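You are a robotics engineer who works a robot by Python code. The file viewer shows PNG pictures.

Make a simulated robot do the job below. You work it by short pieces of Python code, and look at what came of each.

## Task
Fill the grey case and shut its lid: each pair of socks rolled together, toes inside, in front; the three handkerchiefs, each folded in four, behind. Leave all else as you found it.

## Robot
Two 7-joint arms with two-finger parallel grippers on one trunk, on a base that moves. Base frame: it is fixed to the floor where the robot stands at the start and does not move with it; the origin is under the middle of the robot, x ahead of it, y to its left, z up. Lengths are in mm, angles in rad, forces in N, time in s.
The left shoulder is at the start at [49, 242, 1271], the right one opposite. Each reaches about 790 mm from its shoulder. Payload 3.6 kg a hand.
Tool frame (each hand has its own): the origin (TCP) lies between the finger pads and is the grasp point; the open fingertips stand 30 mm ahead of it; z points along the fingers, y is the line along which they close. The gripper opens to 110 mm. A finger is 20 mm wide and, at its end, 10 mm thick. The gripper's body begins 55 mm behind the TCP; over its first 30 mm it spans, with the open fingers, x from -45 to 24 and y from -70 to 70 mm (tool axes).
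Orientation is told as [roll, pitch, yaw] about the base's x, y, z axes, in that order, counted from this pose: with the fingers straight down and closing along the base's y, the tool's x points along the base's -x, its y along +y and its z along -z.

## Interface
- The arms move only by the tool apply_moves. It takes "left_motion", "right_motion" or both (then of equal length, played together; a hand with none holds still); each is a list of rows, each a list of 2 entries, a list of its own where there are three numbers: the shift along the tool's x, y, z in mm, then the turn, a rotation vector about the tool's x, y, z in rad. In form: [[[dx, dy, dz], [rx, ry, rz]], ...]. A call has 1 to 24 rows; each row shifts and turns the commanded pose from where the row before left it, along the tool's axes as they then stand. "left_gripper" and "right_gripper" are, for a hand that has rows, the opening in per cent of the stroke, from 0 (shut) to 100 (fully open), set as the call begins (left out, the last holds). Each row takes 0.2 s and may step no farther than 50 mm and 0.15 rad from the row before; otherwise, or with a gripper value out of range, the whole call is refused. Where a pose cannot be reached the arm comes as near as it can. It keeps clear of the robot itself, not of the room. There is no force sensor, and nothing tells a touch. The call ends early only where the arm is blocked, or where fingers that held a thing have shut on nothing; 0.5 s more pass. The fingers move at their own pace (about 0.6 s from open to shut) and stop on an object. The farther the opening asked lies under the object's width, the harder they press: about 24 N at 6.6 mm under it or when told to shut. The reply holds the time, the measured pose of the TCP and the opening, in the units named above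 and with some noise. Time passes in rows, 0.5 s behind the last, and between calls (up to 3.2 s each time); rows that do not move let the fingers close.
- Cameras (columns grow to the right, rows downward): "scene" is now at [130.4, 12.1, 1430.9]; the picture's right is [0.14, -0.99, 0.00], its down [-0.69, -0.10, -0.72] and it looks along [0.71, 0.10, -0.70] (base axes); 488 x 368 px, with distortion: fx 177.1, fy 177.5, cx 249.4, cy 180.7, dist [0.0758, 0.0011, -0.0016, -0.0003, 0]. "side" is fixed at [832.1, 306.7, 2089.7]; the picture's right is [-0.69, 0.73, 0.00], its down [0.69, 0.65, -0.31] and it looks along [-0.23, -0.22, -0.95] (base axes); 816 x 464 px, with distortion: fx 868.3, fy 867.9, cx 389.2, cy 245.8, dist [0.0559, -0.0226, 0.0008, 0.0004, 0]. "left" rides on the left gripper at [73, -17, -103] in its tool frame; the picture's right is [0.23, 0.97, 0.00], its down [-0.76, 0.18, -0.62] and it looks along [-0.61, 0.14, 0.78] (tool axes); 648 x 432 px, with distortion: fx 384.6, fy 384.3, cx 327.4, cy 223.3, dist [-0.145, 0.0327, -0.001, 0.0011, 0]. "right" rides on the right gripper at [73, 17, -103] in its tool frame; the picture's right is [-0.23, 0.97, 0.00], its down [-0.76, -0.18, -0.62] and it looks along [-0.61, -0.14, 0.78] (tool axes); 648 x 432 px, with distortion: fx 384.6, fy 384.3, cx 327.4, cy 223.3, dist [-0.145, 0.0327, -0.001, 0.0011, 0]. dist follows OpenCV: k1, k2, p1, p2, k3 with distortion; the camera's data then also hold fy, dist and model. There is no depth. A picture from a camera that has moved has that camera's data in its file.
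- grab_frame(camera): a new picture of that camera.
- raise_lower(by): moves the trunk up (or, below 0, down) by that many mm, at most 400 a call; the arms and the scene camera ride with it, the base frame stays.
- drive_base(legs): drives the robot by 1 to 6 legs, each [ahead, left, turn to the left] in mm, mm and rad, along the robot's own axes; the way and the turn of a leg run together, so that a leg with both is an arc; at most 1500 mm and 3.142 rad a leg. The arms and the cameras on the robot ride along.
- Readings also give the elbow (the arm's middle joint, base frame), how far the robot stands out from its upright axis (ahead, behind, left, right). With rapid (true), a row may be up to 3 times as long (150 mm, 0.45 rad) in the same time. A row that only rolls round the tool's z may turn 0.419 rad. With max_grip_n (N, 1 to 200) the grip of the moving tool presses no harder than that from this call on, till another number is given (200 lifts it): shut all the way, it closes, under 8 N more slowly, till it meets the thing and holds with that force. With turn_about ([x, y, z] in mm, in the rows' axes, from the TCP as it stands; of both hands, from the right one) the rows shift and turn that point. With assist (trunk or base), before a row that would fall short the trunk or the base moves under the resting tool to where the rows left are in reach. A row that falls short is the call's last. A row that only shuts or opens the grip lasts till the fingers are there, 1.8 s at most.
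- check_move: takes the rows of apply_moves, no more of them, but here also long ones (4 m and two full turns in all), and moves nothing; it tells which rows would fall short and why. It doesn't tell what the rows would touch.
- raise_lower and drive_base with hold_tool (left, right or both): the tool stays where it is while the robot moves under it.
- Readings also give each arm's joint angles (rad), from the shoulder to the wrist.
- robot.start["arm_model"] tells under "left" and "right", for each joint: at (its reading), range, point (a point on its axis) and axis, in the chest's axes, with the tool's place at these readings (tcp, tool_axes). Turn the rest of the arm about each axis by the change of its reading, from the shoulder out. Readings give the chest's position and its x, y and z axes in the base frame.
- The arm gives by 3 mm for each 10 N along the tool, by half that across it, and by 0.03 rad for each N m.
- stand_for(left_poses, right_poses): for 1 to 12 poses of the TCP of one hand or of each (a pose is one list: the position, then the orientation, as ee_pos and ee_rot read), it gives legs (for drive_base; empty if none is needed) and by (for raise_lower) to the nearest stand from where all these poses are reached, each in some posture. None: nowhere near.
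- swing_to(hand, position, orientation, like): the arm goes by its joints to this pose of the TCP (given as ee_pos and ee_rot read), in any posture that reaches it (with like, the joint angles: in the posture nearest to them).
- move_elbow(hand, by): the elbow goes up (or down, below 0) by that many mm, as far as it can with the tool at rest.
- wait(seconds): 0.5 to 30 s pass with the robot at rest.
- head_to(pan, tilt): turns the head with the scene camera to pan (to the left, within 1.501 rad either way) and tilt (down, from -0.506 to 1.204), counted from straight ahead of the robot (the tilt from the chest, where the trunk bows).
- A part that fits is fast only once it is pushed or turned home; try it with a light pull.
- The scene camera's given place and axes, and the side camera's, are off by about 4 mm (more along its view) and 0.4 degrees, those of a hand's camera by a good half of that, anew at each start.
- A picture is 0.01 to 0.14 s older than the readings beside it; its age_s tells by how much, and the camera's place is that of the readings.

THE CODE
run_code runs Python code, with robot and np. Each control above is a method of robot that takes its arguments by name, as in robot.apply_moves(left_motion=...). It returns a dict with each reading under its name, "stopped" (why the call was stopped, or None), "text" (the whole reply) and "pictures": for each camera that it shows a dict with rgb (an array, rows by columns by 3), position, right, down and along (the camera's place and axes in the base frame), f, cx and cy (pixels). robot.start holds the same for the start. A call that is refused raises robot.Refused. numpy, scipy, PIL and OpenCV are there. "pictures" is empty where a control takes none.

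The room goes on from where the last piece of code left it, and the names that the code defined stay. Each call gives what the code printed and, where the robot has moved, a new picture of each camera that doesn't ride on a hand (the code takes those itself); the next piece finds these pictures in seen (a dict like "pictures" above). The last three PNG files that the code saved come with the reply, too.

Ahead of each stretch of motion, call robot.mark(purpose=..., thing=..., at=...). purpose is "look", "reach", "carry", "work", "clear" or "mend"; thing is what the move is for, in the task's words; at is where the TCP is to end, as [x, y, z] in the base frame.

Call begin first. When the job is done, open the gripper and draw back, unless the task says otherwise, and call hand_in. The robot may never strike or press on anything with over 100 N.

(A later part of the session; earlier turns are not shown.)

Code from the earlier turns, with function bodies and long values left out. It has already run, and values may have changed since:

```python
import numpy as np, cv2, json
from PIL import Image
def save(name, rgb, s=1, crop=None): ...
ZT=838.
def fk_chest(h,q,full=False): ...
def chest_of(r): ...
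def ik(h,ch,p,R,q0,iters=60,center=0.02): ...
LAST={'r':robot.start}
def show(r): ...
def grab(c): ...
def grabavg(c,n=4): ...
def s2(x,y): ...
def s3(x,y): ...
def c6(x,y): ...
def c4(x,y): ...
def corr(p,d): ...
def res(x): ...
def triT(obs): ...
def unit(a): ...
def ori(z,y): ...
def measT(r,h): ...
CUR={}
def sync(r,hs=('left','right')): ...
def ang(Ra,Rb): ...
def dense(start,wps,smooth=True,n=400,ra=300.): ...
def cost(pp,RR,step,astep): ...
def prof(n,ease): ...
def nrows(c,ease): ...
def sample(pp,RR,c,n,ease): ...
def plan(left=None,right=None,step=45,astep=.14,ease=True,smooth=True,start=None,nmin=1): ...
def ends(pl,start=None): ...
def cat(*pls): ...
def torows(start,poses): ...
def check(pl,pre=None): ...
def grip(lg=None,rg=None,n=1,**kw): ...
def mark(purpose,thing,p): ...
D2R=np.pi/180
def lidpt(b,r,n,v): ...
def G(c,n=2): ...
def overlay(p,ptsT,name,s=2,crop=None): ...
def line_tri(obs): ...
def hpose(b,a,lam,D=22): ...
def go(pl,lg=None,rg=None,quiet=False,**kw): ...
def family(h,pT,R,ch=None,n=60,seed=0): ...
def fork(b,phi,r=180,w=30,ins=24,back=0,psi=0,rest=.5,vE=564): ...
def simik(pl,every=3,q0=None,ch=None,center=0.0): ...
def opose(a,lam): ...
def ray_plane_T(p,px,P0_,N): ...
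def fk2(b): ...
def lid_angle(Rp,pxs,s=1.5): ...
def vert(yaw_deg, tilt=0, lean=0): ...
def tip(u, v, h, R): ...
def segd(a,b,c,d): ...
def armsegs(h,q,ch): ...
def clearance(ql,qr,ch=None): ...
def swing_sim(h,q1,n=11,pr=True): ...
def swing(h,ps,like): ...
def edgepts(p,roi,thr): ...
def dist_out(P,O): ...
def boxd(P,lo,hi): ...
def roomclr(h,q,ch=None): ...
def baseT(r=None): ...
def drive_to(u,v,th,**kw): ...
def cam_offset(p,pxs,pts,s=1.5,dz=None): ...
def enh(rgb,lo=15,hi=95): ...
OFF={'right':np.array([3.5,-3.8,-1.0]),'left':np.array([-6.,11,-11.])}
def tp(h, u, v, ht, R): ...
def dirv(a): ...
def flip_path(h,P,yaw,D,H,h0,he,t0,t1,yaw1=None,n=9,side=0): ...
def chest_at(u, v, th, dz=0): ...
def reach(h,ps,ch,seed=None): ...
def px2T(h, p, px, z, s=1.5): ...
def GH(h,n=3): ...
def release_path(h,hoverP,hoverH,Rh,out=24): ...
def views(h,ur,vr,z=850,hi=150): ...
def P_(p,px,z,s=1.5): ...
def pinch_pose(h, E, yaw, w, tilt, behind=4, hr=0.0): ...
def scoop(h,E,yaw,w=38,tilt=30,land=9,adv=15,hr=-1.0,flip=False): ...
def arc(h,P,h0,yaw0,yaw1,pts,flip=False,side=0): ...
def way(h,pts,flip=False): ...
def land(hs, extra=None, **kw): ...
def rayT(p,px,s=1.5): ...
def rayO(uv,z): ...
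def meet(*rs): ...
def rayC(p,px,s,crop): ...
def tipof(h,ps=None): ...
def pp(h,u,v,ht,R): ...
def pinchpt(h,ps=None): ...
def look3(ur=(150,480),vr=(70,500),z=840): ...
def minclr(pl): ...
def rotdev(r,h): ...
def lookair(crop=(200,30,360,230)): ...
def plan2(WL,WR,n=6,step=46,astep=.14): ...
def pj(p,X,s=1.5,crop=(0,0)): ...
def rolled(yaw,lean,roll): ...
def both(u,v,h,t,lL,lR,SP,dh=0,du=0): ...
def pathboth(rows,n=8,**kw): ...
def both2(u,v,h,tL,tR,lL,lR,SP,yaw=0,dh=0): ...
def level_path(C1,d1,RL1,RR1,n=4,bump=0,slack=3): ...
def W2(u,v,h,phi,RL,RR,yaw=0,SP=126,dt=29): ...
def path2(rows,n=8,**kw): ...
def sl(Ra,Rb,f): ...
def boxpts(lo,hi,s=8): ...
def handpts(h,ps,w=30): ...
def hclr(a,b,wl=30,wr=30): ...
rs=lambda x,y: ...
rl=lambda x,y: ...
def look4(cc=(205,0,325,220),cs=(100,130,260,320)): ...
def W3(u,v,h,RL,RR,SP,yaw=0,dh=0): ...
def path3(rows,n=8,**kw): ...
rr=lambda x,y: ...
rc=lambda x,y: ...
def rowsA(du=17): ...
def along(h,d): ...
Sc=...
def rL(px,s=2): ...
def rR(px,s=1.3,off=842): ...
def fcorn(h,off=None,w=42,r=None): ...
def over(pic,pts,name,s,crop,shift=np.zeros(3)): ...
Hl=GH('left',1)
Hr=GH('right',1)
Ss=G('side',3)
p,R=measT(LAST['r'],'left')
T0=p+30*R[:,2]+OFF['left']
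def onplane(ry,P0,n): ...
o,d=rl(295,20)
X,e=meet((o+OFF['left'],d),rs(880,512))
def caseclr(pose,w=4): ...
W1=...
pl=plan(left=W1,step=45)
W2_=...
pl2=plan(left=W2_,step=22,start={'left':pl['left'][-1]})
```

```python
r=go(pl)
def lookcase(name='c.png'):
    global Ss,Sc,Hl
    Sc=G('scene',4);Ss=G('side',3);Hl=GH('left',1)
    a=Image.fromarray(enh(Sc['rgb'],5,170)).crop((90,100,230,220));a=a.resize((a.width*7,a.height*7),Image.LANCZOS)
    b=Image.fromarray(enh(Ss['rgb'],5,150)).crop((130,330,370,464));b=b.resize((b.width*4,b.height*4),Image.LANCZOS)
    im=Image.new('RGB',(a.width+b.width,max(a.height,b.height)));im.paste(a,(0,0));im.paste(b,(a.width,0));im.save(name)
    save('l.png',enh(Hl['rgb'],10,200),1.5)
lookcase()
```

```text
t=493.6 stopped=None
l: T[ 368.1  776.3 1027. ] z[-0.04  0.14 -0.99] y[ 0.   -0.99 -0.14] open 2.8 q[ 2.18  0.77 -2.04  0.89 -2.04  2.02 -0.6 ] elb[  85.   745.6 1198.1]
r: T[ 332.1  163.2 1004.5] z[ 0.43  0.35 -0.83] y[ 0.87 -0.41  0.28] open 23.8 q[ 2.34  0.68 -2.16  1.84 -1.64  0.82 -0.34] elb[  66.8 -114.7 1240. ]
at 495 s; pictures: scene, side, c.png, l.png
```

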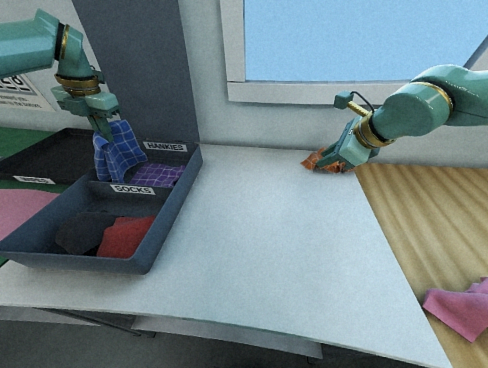

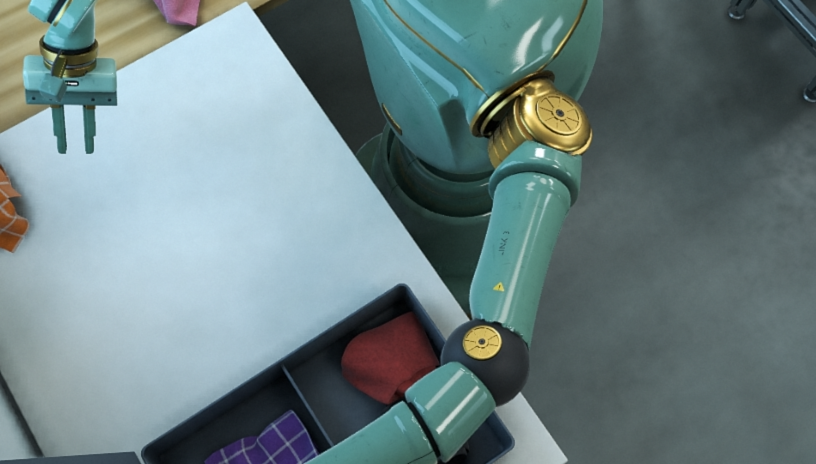

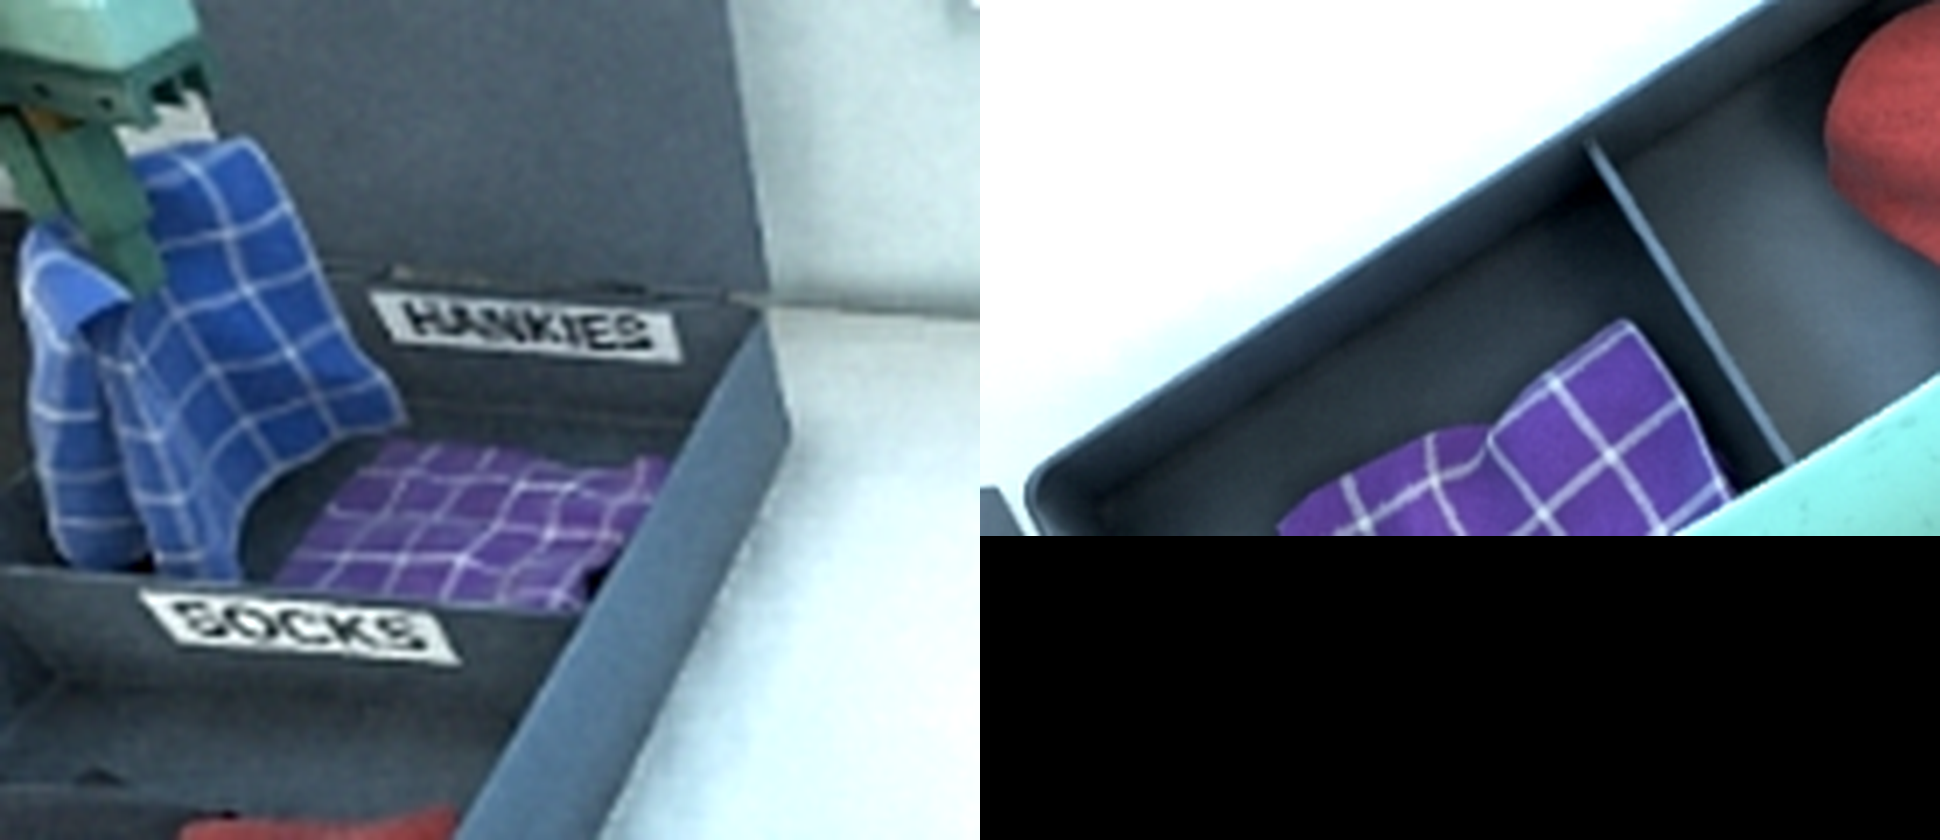

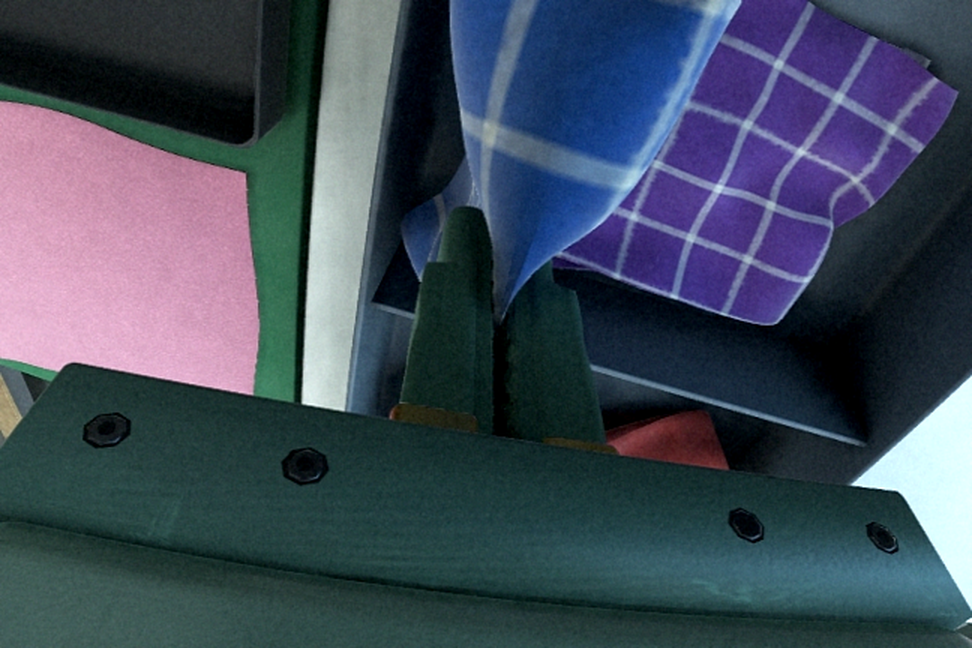

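```python
def onu(px,u,s=7,crop=(90,100,230,220)):
    o,d=rayC(Sc,px,s,crop);t=(u-o[0])/d[0];return (o+t*d-[0,0,ZT]).round()
for n,px,u in [('tip',(150,292),360),('far corner',(405,420),438),('hem mid',(275,472),375),('hem2',(240,520),335),('near low',(235,580),300),('top half tube',(100,572),300),('top half tube L',(55,545),300),('spine far',(250,140),425),('purple hem',(388,440),440),('purple hem',(275,585),330)]:print(n,onu(px,u))
```

```text
tip [360. 781. 145.]
far corner [438. 769.  20.]
hem mid [375. 795.  33.]
hem2 [335. 784.  38.]
near low [300. 765.  35.]
top half tube [300. 827.  33.]
top half tube L [300. 837.  49.]
spine far [425. 759. 183.]
purple hem [440. 787.   3.]
purple hem [330. 783.   0.]
at 495 s; pictures: none, as the robot has not moved
```

```python
W2_=[tp('left',360,802,134,vert(270,-8,-2)),tp('left',360,797,119,vert(270,-9,-2)),tp('left',361,770,107,vert(270,-11,-2)),tp('left',361,743,90,vert(270,-14,-1)),tp('left',362,717,68,vert(270,-17,-1)),tp('left',362,696,46,vert(270,-19,0)),tp('left',362,683,29,vert(270,-20,0))]
pl2=plan(left=W2_,step=22)
for a in pl2['left']:print(tipof('left',a).round(),caseclr(a,28))
t=check(pl2)
if 'every row' in t:
    r=go(pl2);lookcase()
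```

```text
[360. 799. 142.] {'R': 197, 'L': 59, 'D': 106, 'B': 113, 'lid': 47}
[360. 799. 122.] {'R': 183, 'L': 40, 'D': 95, 'B': 105, 'lid': 42}
[361. 782. 112.] {'R': 161, 'L': 37, 'D': 91, 'B': 102, 'lid': 38}
[361. 764. 104.] {'R': 138, 'L': 46, 'D': 89, 'B': 100, 'lid': 37}
[361. 747.  93.] {'R': 115, 'L': 59, 'D': 87, 'B': 99, 'lid': 35}
[361. 731.  81.] {'R': 92, 'L': 74, 'D': 86, 'B': 98, 'lid': 32}
[362. 716.  67.] {'R': 69, 'L': 89, 'D': 75, 'B': 92, 'lid': 28}
[362. 702.  53.] {'R': 46, 'L': 103, 'D': 63, 'B': 78, 'lid': 26}
[362. 689.  37.] {'R': 26, 'L': 115, 'D': 55, 'B': 62, 'lid': 23}
[362. 683.  29.] {'R': 17, 'L': 118, 'D': 53, 'B': 53, 'lid': 21}
check: every row is in reach
t=497.7 stopped=None
l: T[369.4 663.  904.7] z[-0.    0.34 -0.94] y[ 0.   -0.94 -0.34] open 2.8 q[ 1.96  0.67 -2.    1.25 -2.2   1.82  0.02] elb[ 115.1  719.9 1151.1]
r: T[ 332.1  163.4 1004.5] z[ 0.43  0.35 -0.83] y[ 0.87 -0.41  0.28] open 23.8 q[ 2.34  0.68 -2.16  1.84 -1.64  0.82 -0.34] elb[  66.5 -113.8 1240.1]
at 498 s; pictures: scene, side, c.png, l.png
```

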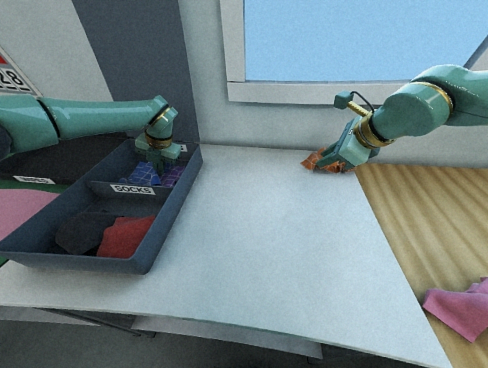

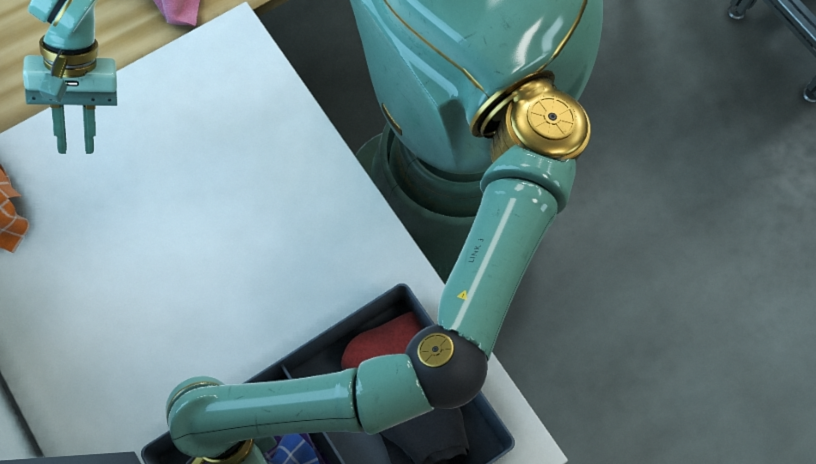

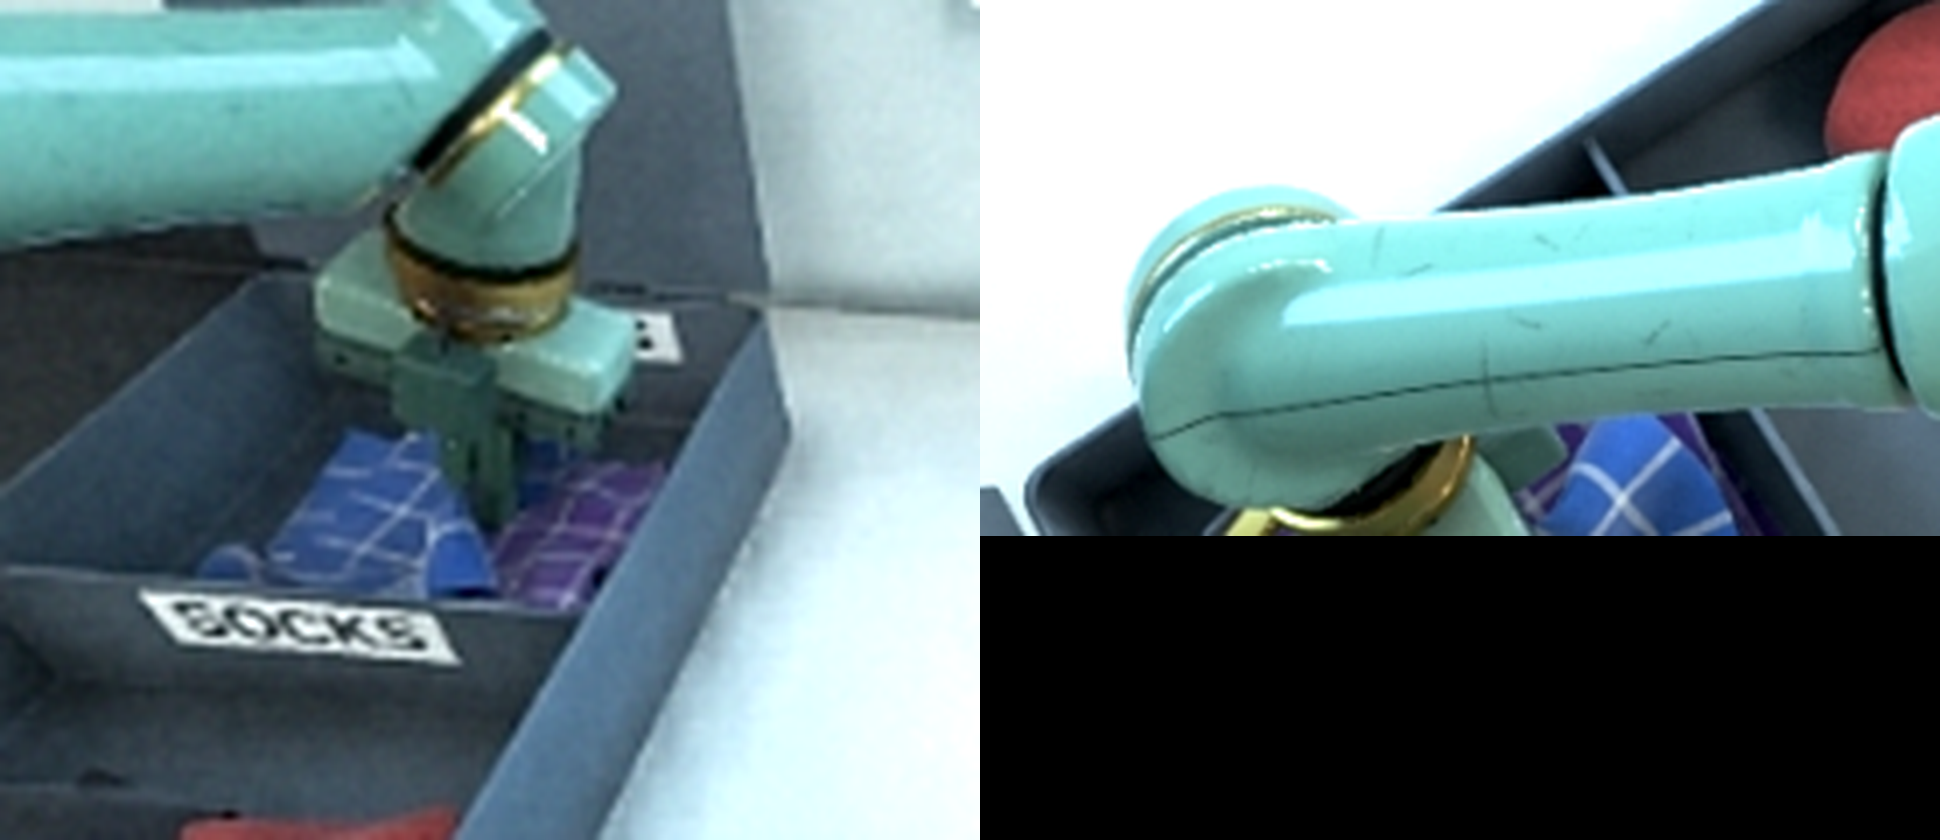

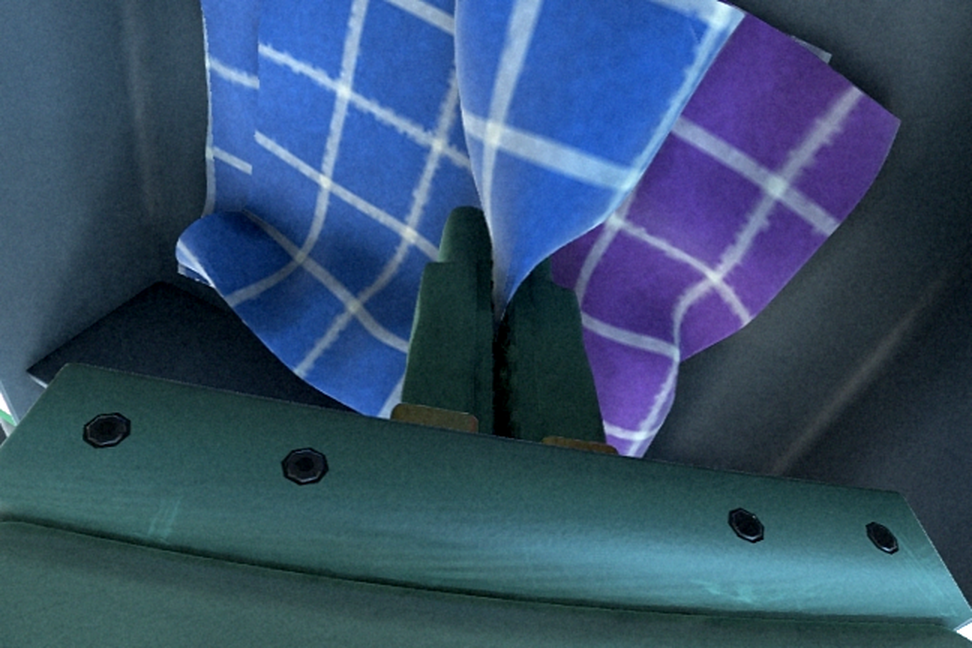

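```python
mark('clear','blue handkerchief',[345,620,ZT+150])
grip(lg=30,quiet=True)
pl=plan(left=[along('left',65),tp('left',350,635,140,vert(266,-14,6))],step=32)
for a in pl['left']:print(tipof('left',a).round(),caseclr(a,30))
r=go(pl);lookcase()
```

```text
[362. 677.  46.] {'R': 20, 'L': 127, 'D': 58, 'B': 70, 'lid': 25}
[362. 667.  74.] {'R': 44, 'L': 138, 'D': 75, 'B': 95, 'lid': 31}
[362. 655. 102.] {'R': 58, 'L': 151, 'D': 88, 'B': 99, 'lid': 43}
[355. 642. 128.] {'R': 59, 'L': 168, 'D': 90, 'B': 112, 'lid': 65}
[350. 635. 140.] {'R': 63, 'L': 178, 'D': 93, 'B': 122, 'lid': 77}
t=500.0 stopped=None
l: T[ 353.7  617.9 1017.3] z[ 0.12  0.24 -0.96] y[-0.07 -0.97 -0.25] open 29.8 q[ 2.19  0.74 -1.93  1.47 -2.15  1.92 -0.01] elb[  89.8  735.3 1205.9]
r: T[ 332.1  163.1 1004.3] z[ 0.43  0.35 -0.83] y[ 0.87 -0.41  0.28] open 23.8 q[ 2.34  0.68 -2.16  1.84 -1.64  0.82 -0.34] elb[  66.8 -114.6 1238.8]
at 500 s; pictures: scene, side, c.png, l.png
```

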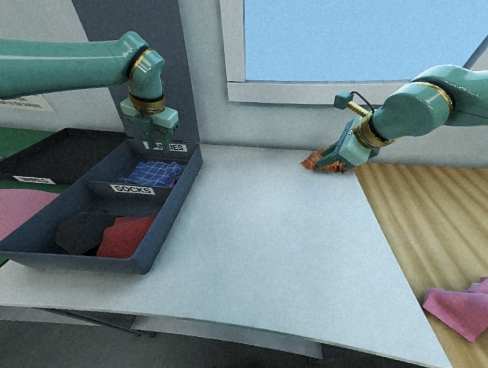

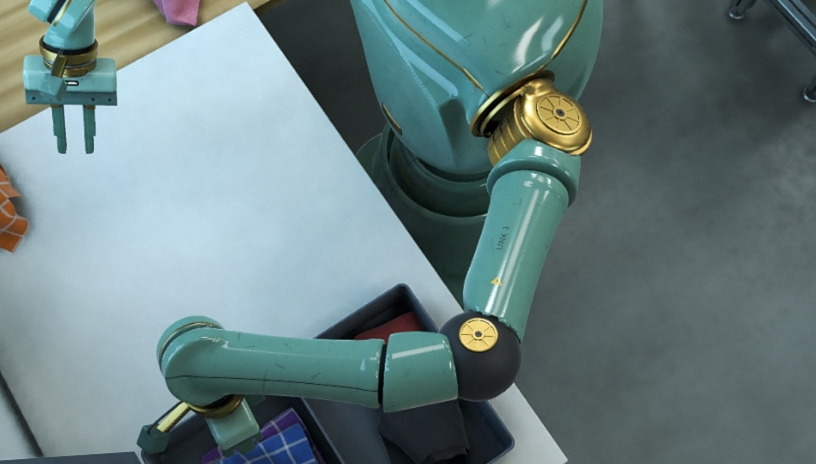

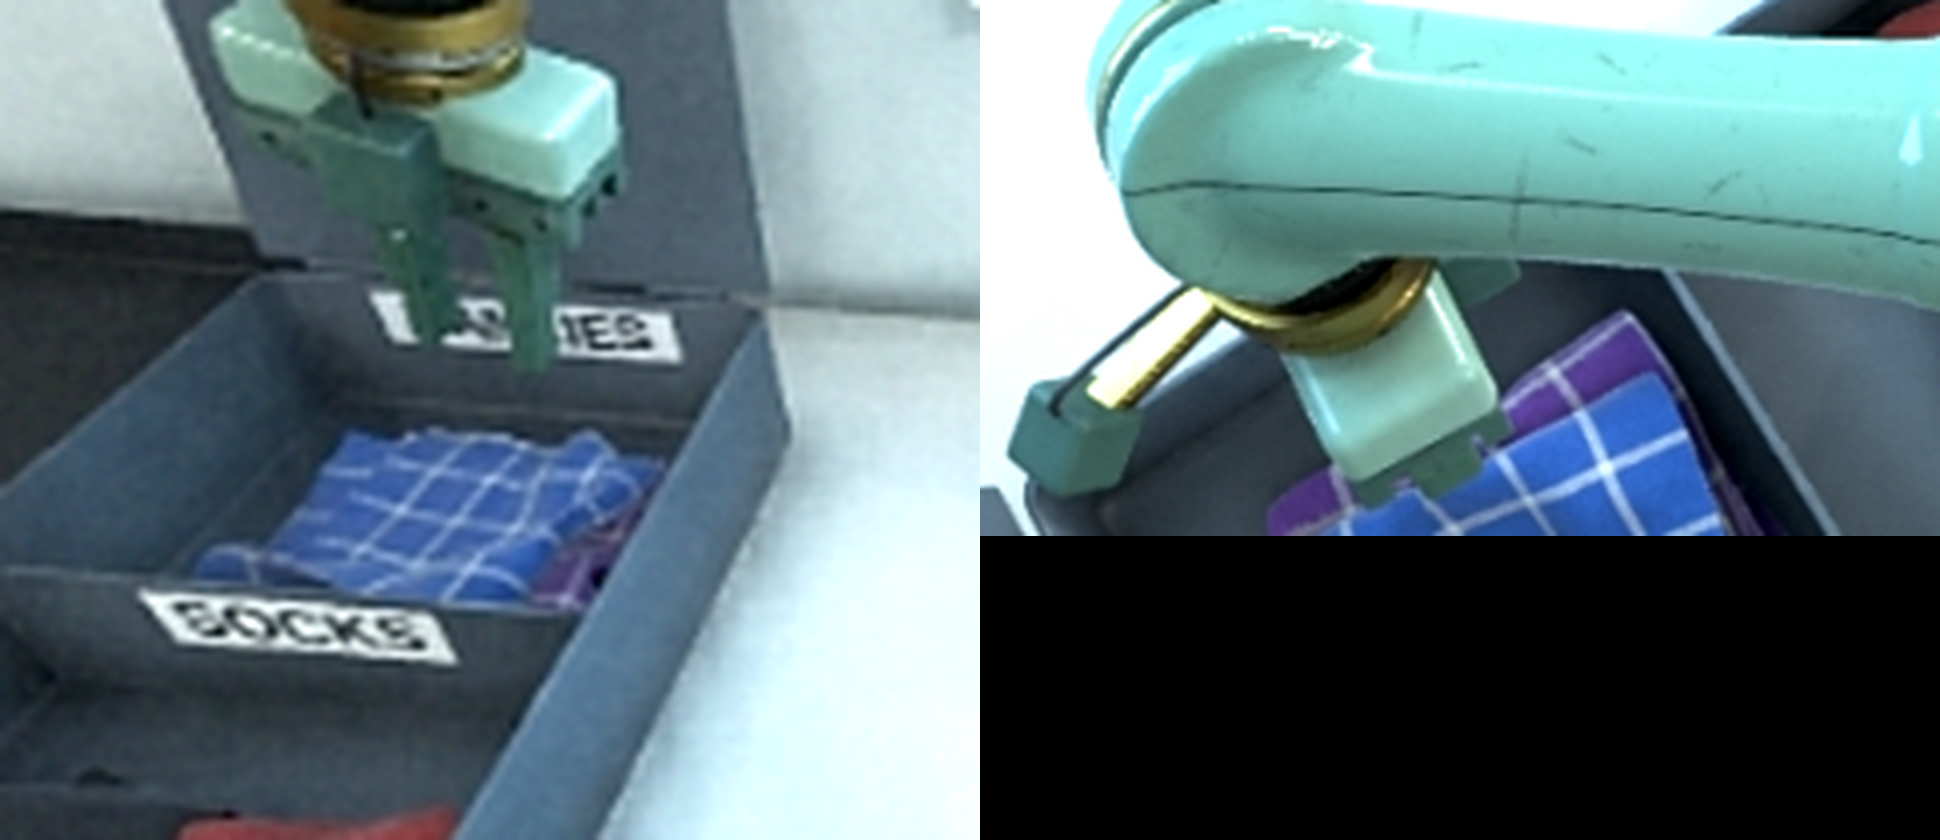

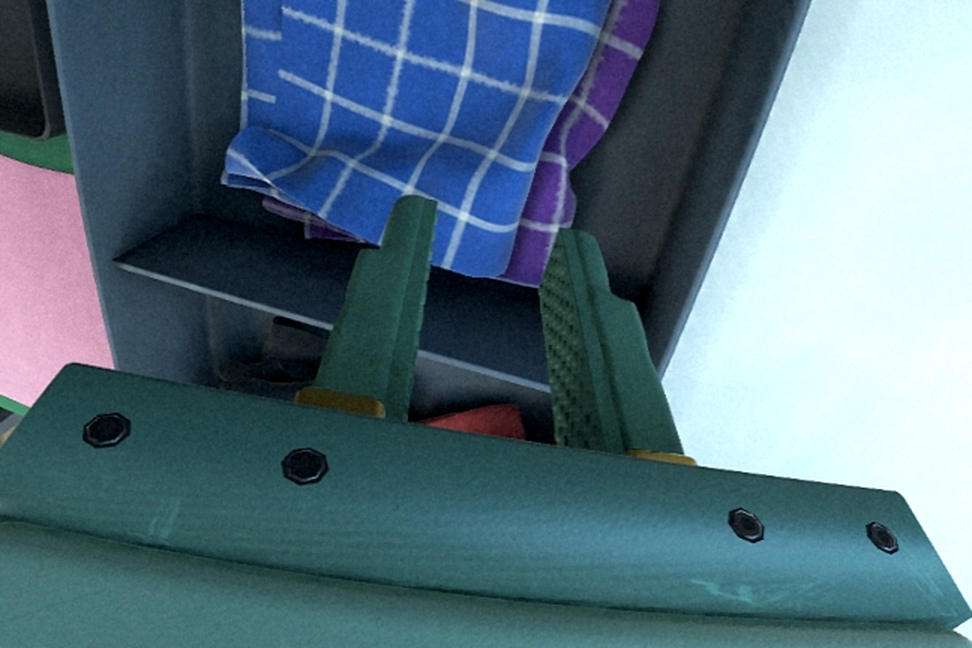

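```python
Sc=G('scene',10);save('c.png',enh(Sc['rgb'],5,170),14,(110,150,195,195))
Hr=GH('right',3);save('r.png',enh(Hr['rgb'],10,200),4.5,(400,20,640,260))
Ss=G('side',4);save('s.png',enh(Ss['rgb'],10,200),9,(0,150,70,270))
```

```text
at 500 s; pictures: c.png, r.png, s.png
```

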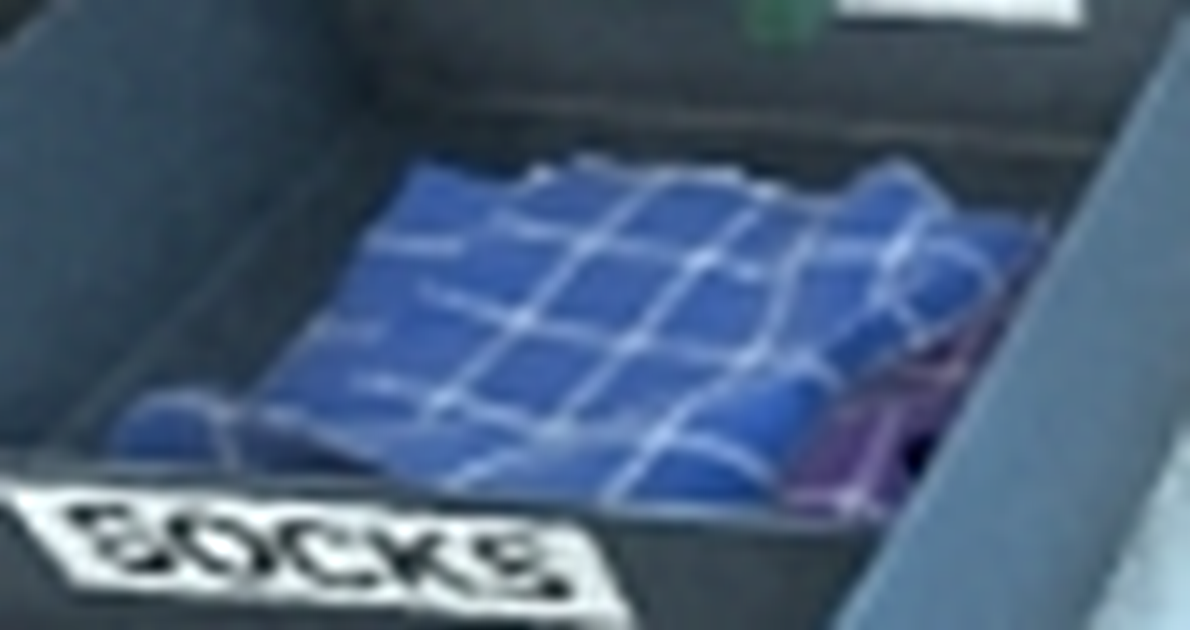

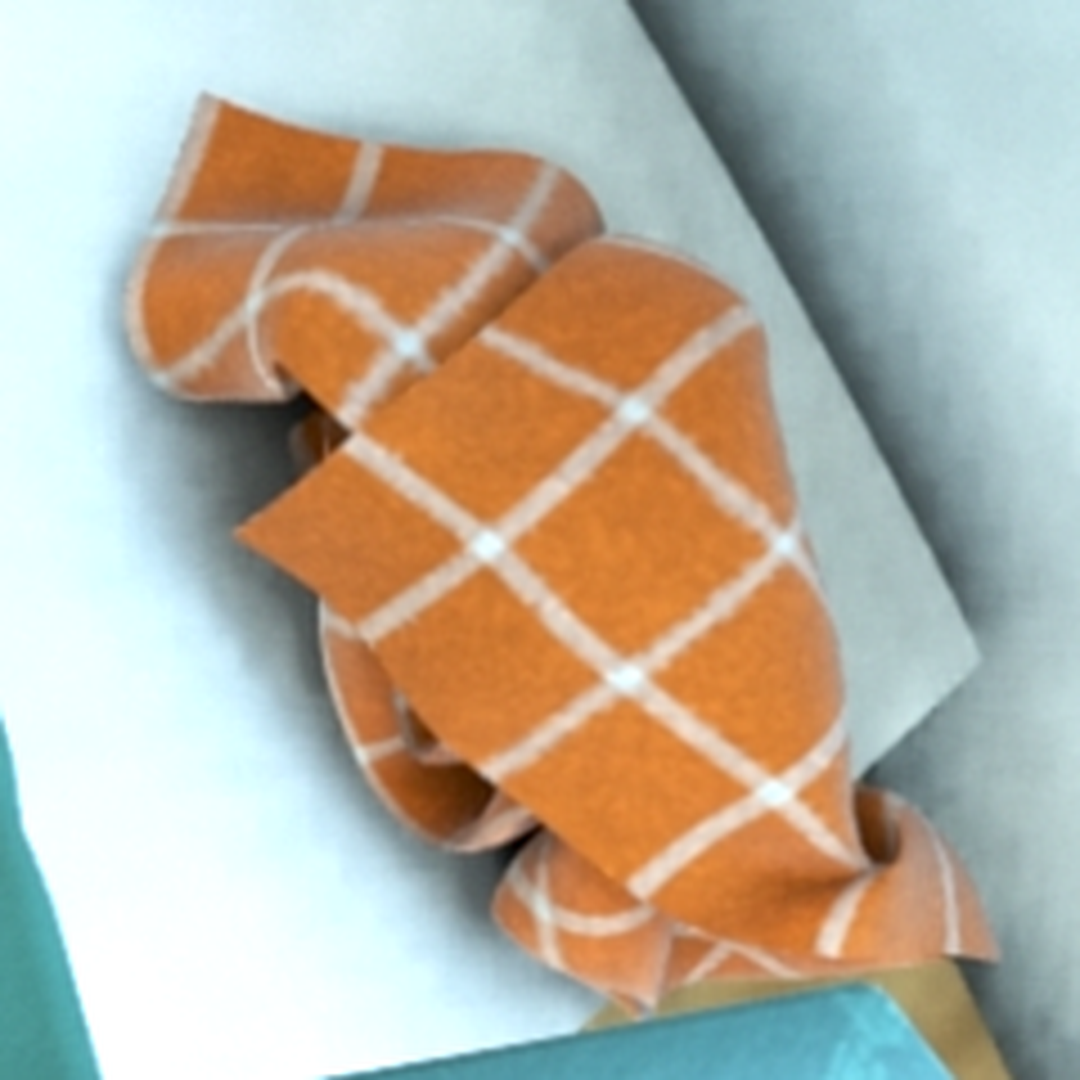

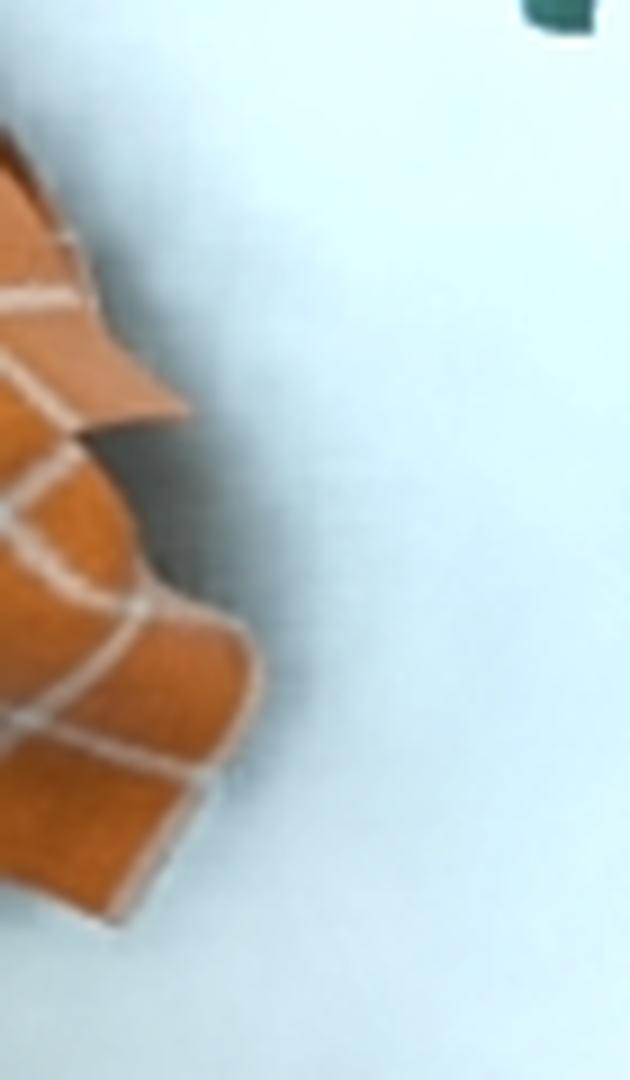

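```python
def onh(px,h,s=14,crop=(110,150,195,195),pic=None):
    o,d=rayC(pic or Sc,px,s,crop);t=(ZT+h-o[2])/d[2];return (o+t*d-[0,0,ZT]).round()
for n,px,h in [('inner corner',(420,162),8),('top corner',(578,160),16),('bottom corner?',(535,178),10),('top hem4',(490,217),15),('top hem3',(420,290),15),('top hem2',(355,380),15),('inner hem4',(365,243),8),('inner hem3',(312,328),8),('spine far',(1035,228),16),('wr',(897,165),35),('x44',(588,243),15),('x34',(703,260),15),('x24',(797,255),20)]:print(n,onh(px,h))
def rRc(px,s=4.5,crop=(400,20,640,260),pic=None):
    o,d=rayC(pic or Hr,px,s,crop);return o+OFF['right'],d
def rSc(px):return rayC(Ss,px,9,(0,150,70,270))
for n,a,b in [('flat corner',(205,93),(125,925)),('flap corner',(236,533),(194,408)),('flap e1',(352,440),(78,432)),('flap e2',(365,637),(88,298)),('x',(255,300),(143,605)),('edge',(155,230),(213,773))]:
    print(n,meet(rRc(a),rSc(b)))
```

```text
inner corner [440. 805.   8.]
top corner [436. 757.  16.]
bottom corner? [435. 770.  10.]
top hem4 [412. 768.  15.]
top hem3 [382. 769.  15.]
top hem2 [349. 766.  15.]
inner hem4 [405. 801.   8.]
inner hem3 [372. 795.   8.]
spine far [424. 626.  16.]
wr [423. 657.  35.]
x44 [405. 738.  15.]
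x34 [402. 706.  15.]
x24 [401. 679.  20.]
flat corner (array([513.1, 183.8,  -5.3]), [2.1, 2.1])
flap corner (array([458.5, 120.1,  19.7]), [1.4, 1.4])
flap e1 (array([473. , 125.3,  40.8]), [2.0, 2.0])
flap e2 (array([464.1,  95. ,  26.2]), [2.7, 2.7])
x (array([480.2, 150.8,  26.3]), [2.1, 2.1])
edge (array([488.6, 168.6,  -3.2]), [1.7, 1.7])
at 500 s; pictures: none, as the robot has not moved
```

```python
RS=vert(268,-17,12)
mark('work','blue handkerchief: smooth the top layer',[412,762,ZT+17])
pl=plan(left=[tp('left',385,700,105,vert(267,-16,11)),tp('left',410,733,48,RS),tp('left',411,735,24,RS)],step=40)
pl['left']+=[tp('left',411,735,17,RS)]
for a in pl['left']+[tp('left',413,763,16,RS)]:print(tipof('left',a).round(),caseclr(a,30 if a is pl['left'][0] else 2))
t=check({'left':pl['left']+[tp('left',413,763,16,RS)]})
```

```text
[359. 653. 134.] {'R': 73, 'L': 159, 'D': 97, 'B': 112, 'lid': 70}
[374. 682. 120.] {'R': 93, 'L': 139, 'D': 106, 'B': 93, 'lid': 57}
[389. 706.  99.] {'R': 83, 'L': 112, 'D': 96, 'B': 73, 'lid': 42}
[403. 724.  73.] {'R': 78, 'L': 92, 'D': 88, 'B': 57, 'lid': 23}
[410. 734.  41.] {'R': 74, 'L': 66, 'D': 82, 'B': 49, 'lid': 9}
[411. 735.  24.] {'R': 70, 'L': 54, 'D': 79, 'B': 49, 'lid': 4}
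[411. 735.  17.] {'R': 68, 'L': 51, 'D': 76, 'B': 49, 'lid': 2}
[413. 763.  16.] {'R': 94, 'L': 27, 'D': 77, 'B': 47, 'lid': 0}
check: every row is in reach
at 500 s; pictures: scene, side
```

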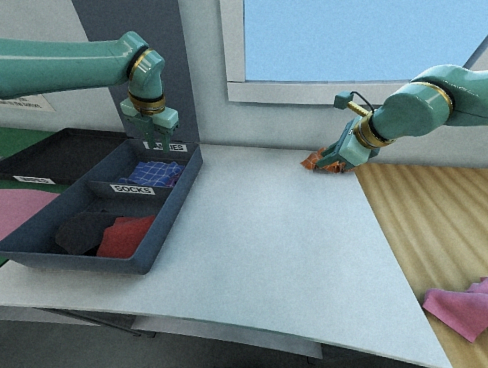

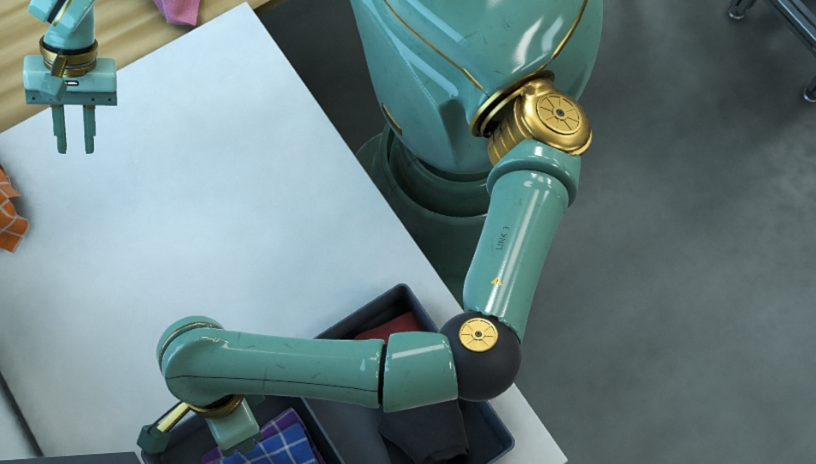

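```python
RS=vert(268,-17,20)
pl=plan(left=[tp('left',382,700,105,vert(267,-16,16)),tp('left',403,733,48,RS),tp('left',404,735,25,RS)],step=40)
pl['left']+=[tp('left',404,735,17,RS)]
for a in pl['left']+[tp('left',406,763,16,RS)]:print(tipof('left',a).round(),caseclr(a,30 if a is pl['left'][0] else 2))
t=check({'left':pl['left']+[tp('left',406,763,16,RS)]})
if 'every row' in t and caseclr(pl['left'][-1],2)['lid']>20:
    r=go(pl,lg=0);print(measT(r,'left')[0]-CUR['left'][0]);lookcase()
```

```text
[358. 653. 134.] {'R': 73, 'L': 159, 'D': 96, 'B': 112, 'lid': 74}
[372. 682. 120.] {'R': 90, 'L': 139, 'D': 103, 'B': 95, 'lid': 68}
[385. 706.  99.] {'R': 80, 'L': 111, 'D': 85, 'B': 77, 'lid': 60}
[397. 724.  73.] {'R': 77, 'L': 89, 'D': 72, 'B': 63, 'lid': 47}
[403. 734.  42.] {'R': 74, 'L': 58, 'D': 62, 'B': 57, 'lid': 37}
[404. 735.  25.] {'R': 70, 'L': 47, 'D': 56, 'B': 56, 'lid': 32}
[404. 735.  17.] {'R': 68, 'L': 44, 'D': 52, 'B': 56, 'lid': 30}
[406. 763.  16.] {'R': 95, 'L': 19, 'D': 54, 'B': 54, 'lid': 28}
check: every row is in reach
t=501.7 stopped=None
l: T[400.2 717.  891.8] z[ 0.35  0.27 -0.9 ] y[-0.03 -0.96 -0.29] open 0.0 q[ 1.87  0.9  -1.88  1.4  -2.32  1.39  0.16] elb[  71.8  775.1 1126. ]
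r: T[ 332.   163.3 1004.5] z[ 0.43  0.35 -0.83] y[ 0.87 -0.41  0.28] open 23.8 q[ 2.34  0.68 -2.16  1.84 -1.64  0.82 -0.34] elb[  66.6 -113.6 1240.1]
[-0.23158381 -0.0745544  -0.65897567]
at 502 s; pictures: scene, side, c.png, l.png
```

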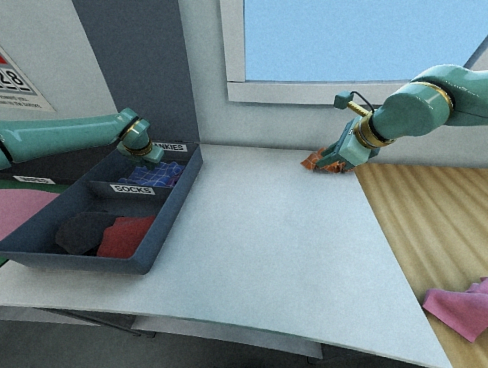

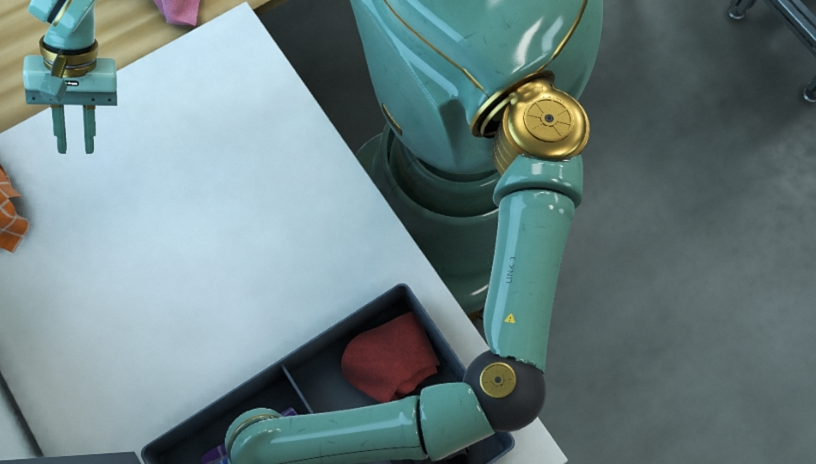

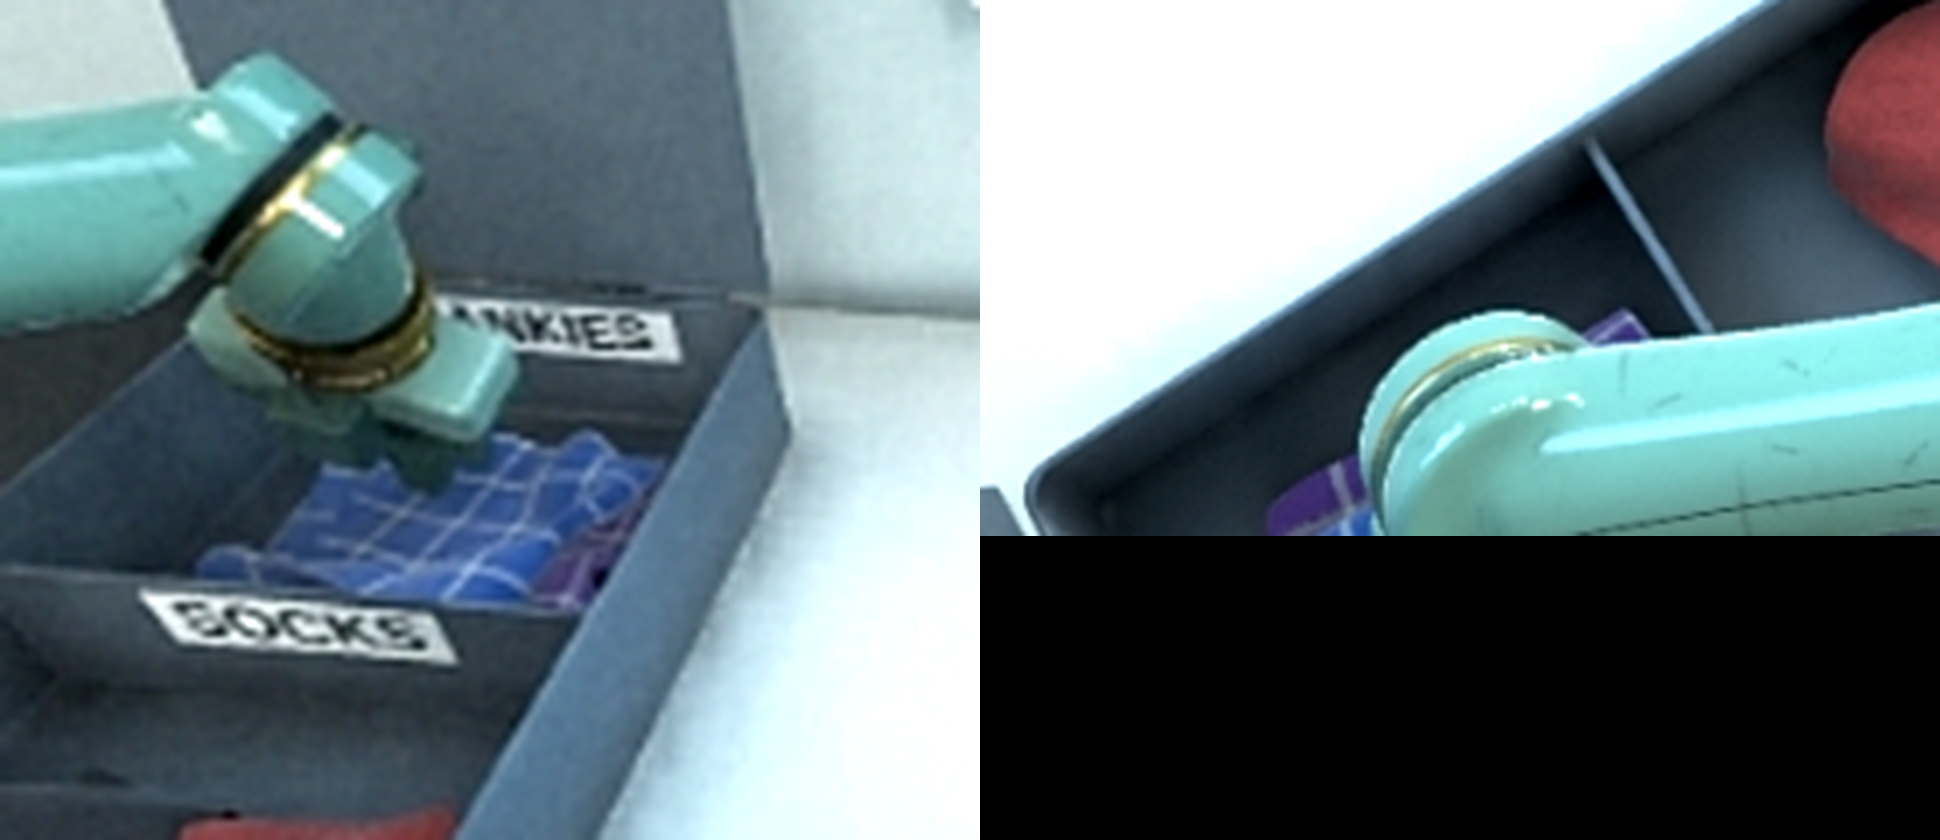

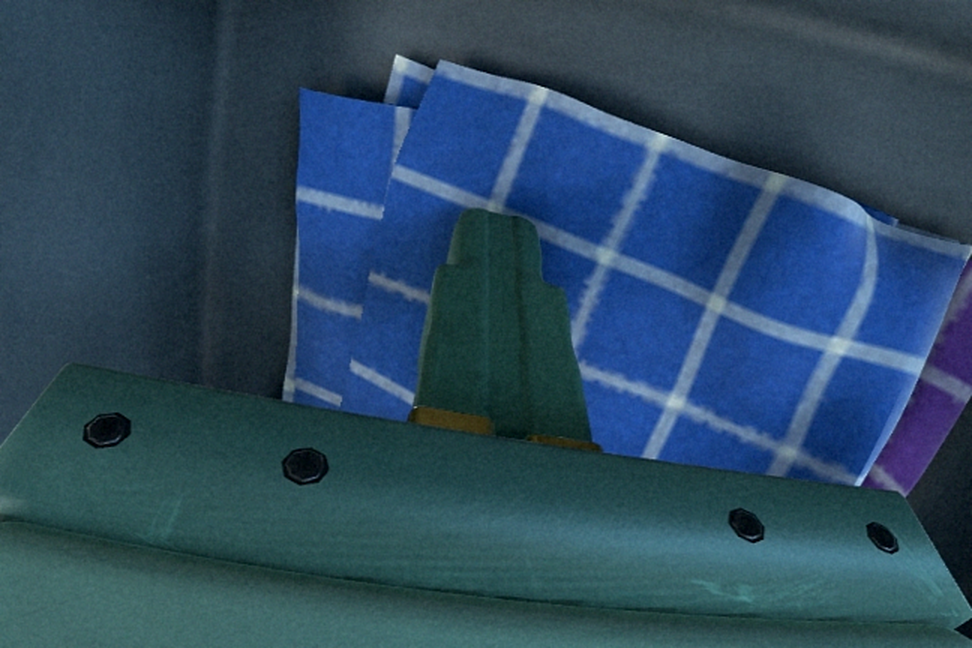

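```python
h=17
for h in (13.5,11,9):
    r=go({'left':[tp('left',404,735,h,RS)]},quiet=True);d=measT(r,'left')[0]-CUR['left'][0];print(h,d.round(1))
    if d[2]>-0.1:break
r=go({'left':[tp('left',404.5,742,h,RS),tp('left',405,750,h,RS),tp('left',405.5,757,h,RS)]});print(measT(r,'left')[0]-CUR['left'][0]);lookcase()
```

```text
13.5 [0.  0.1 1.6]
t=503.4 stopped=None
l: T[401.6 737.6 890.4] z[ 0.35  0.26 -0.9 ] y[-0.03 -0.96 -0.29] open 0.0 q[ 1.85  0.93 -1.87  1.36 -2.3   1.36  0.11] elb[  67.6  779.2 1123.7]
r: T[ 331.6  162.9 1004.6] z[ 0.43  0.35 -0.83] y[ 0.87 -0.41  0.28] open 23.8 q[ 2.34  0.68 -2.16  1.84 -1.64  0.82 -0.34] elb[  66.7 -114.8 1238.9]
  dev left [-0.4 -1.6  1.4] 0.007
[-0.38877251 -1.56122074  1.44102433]
at 504 s; pictures: scene, side, c.png, l.png
```

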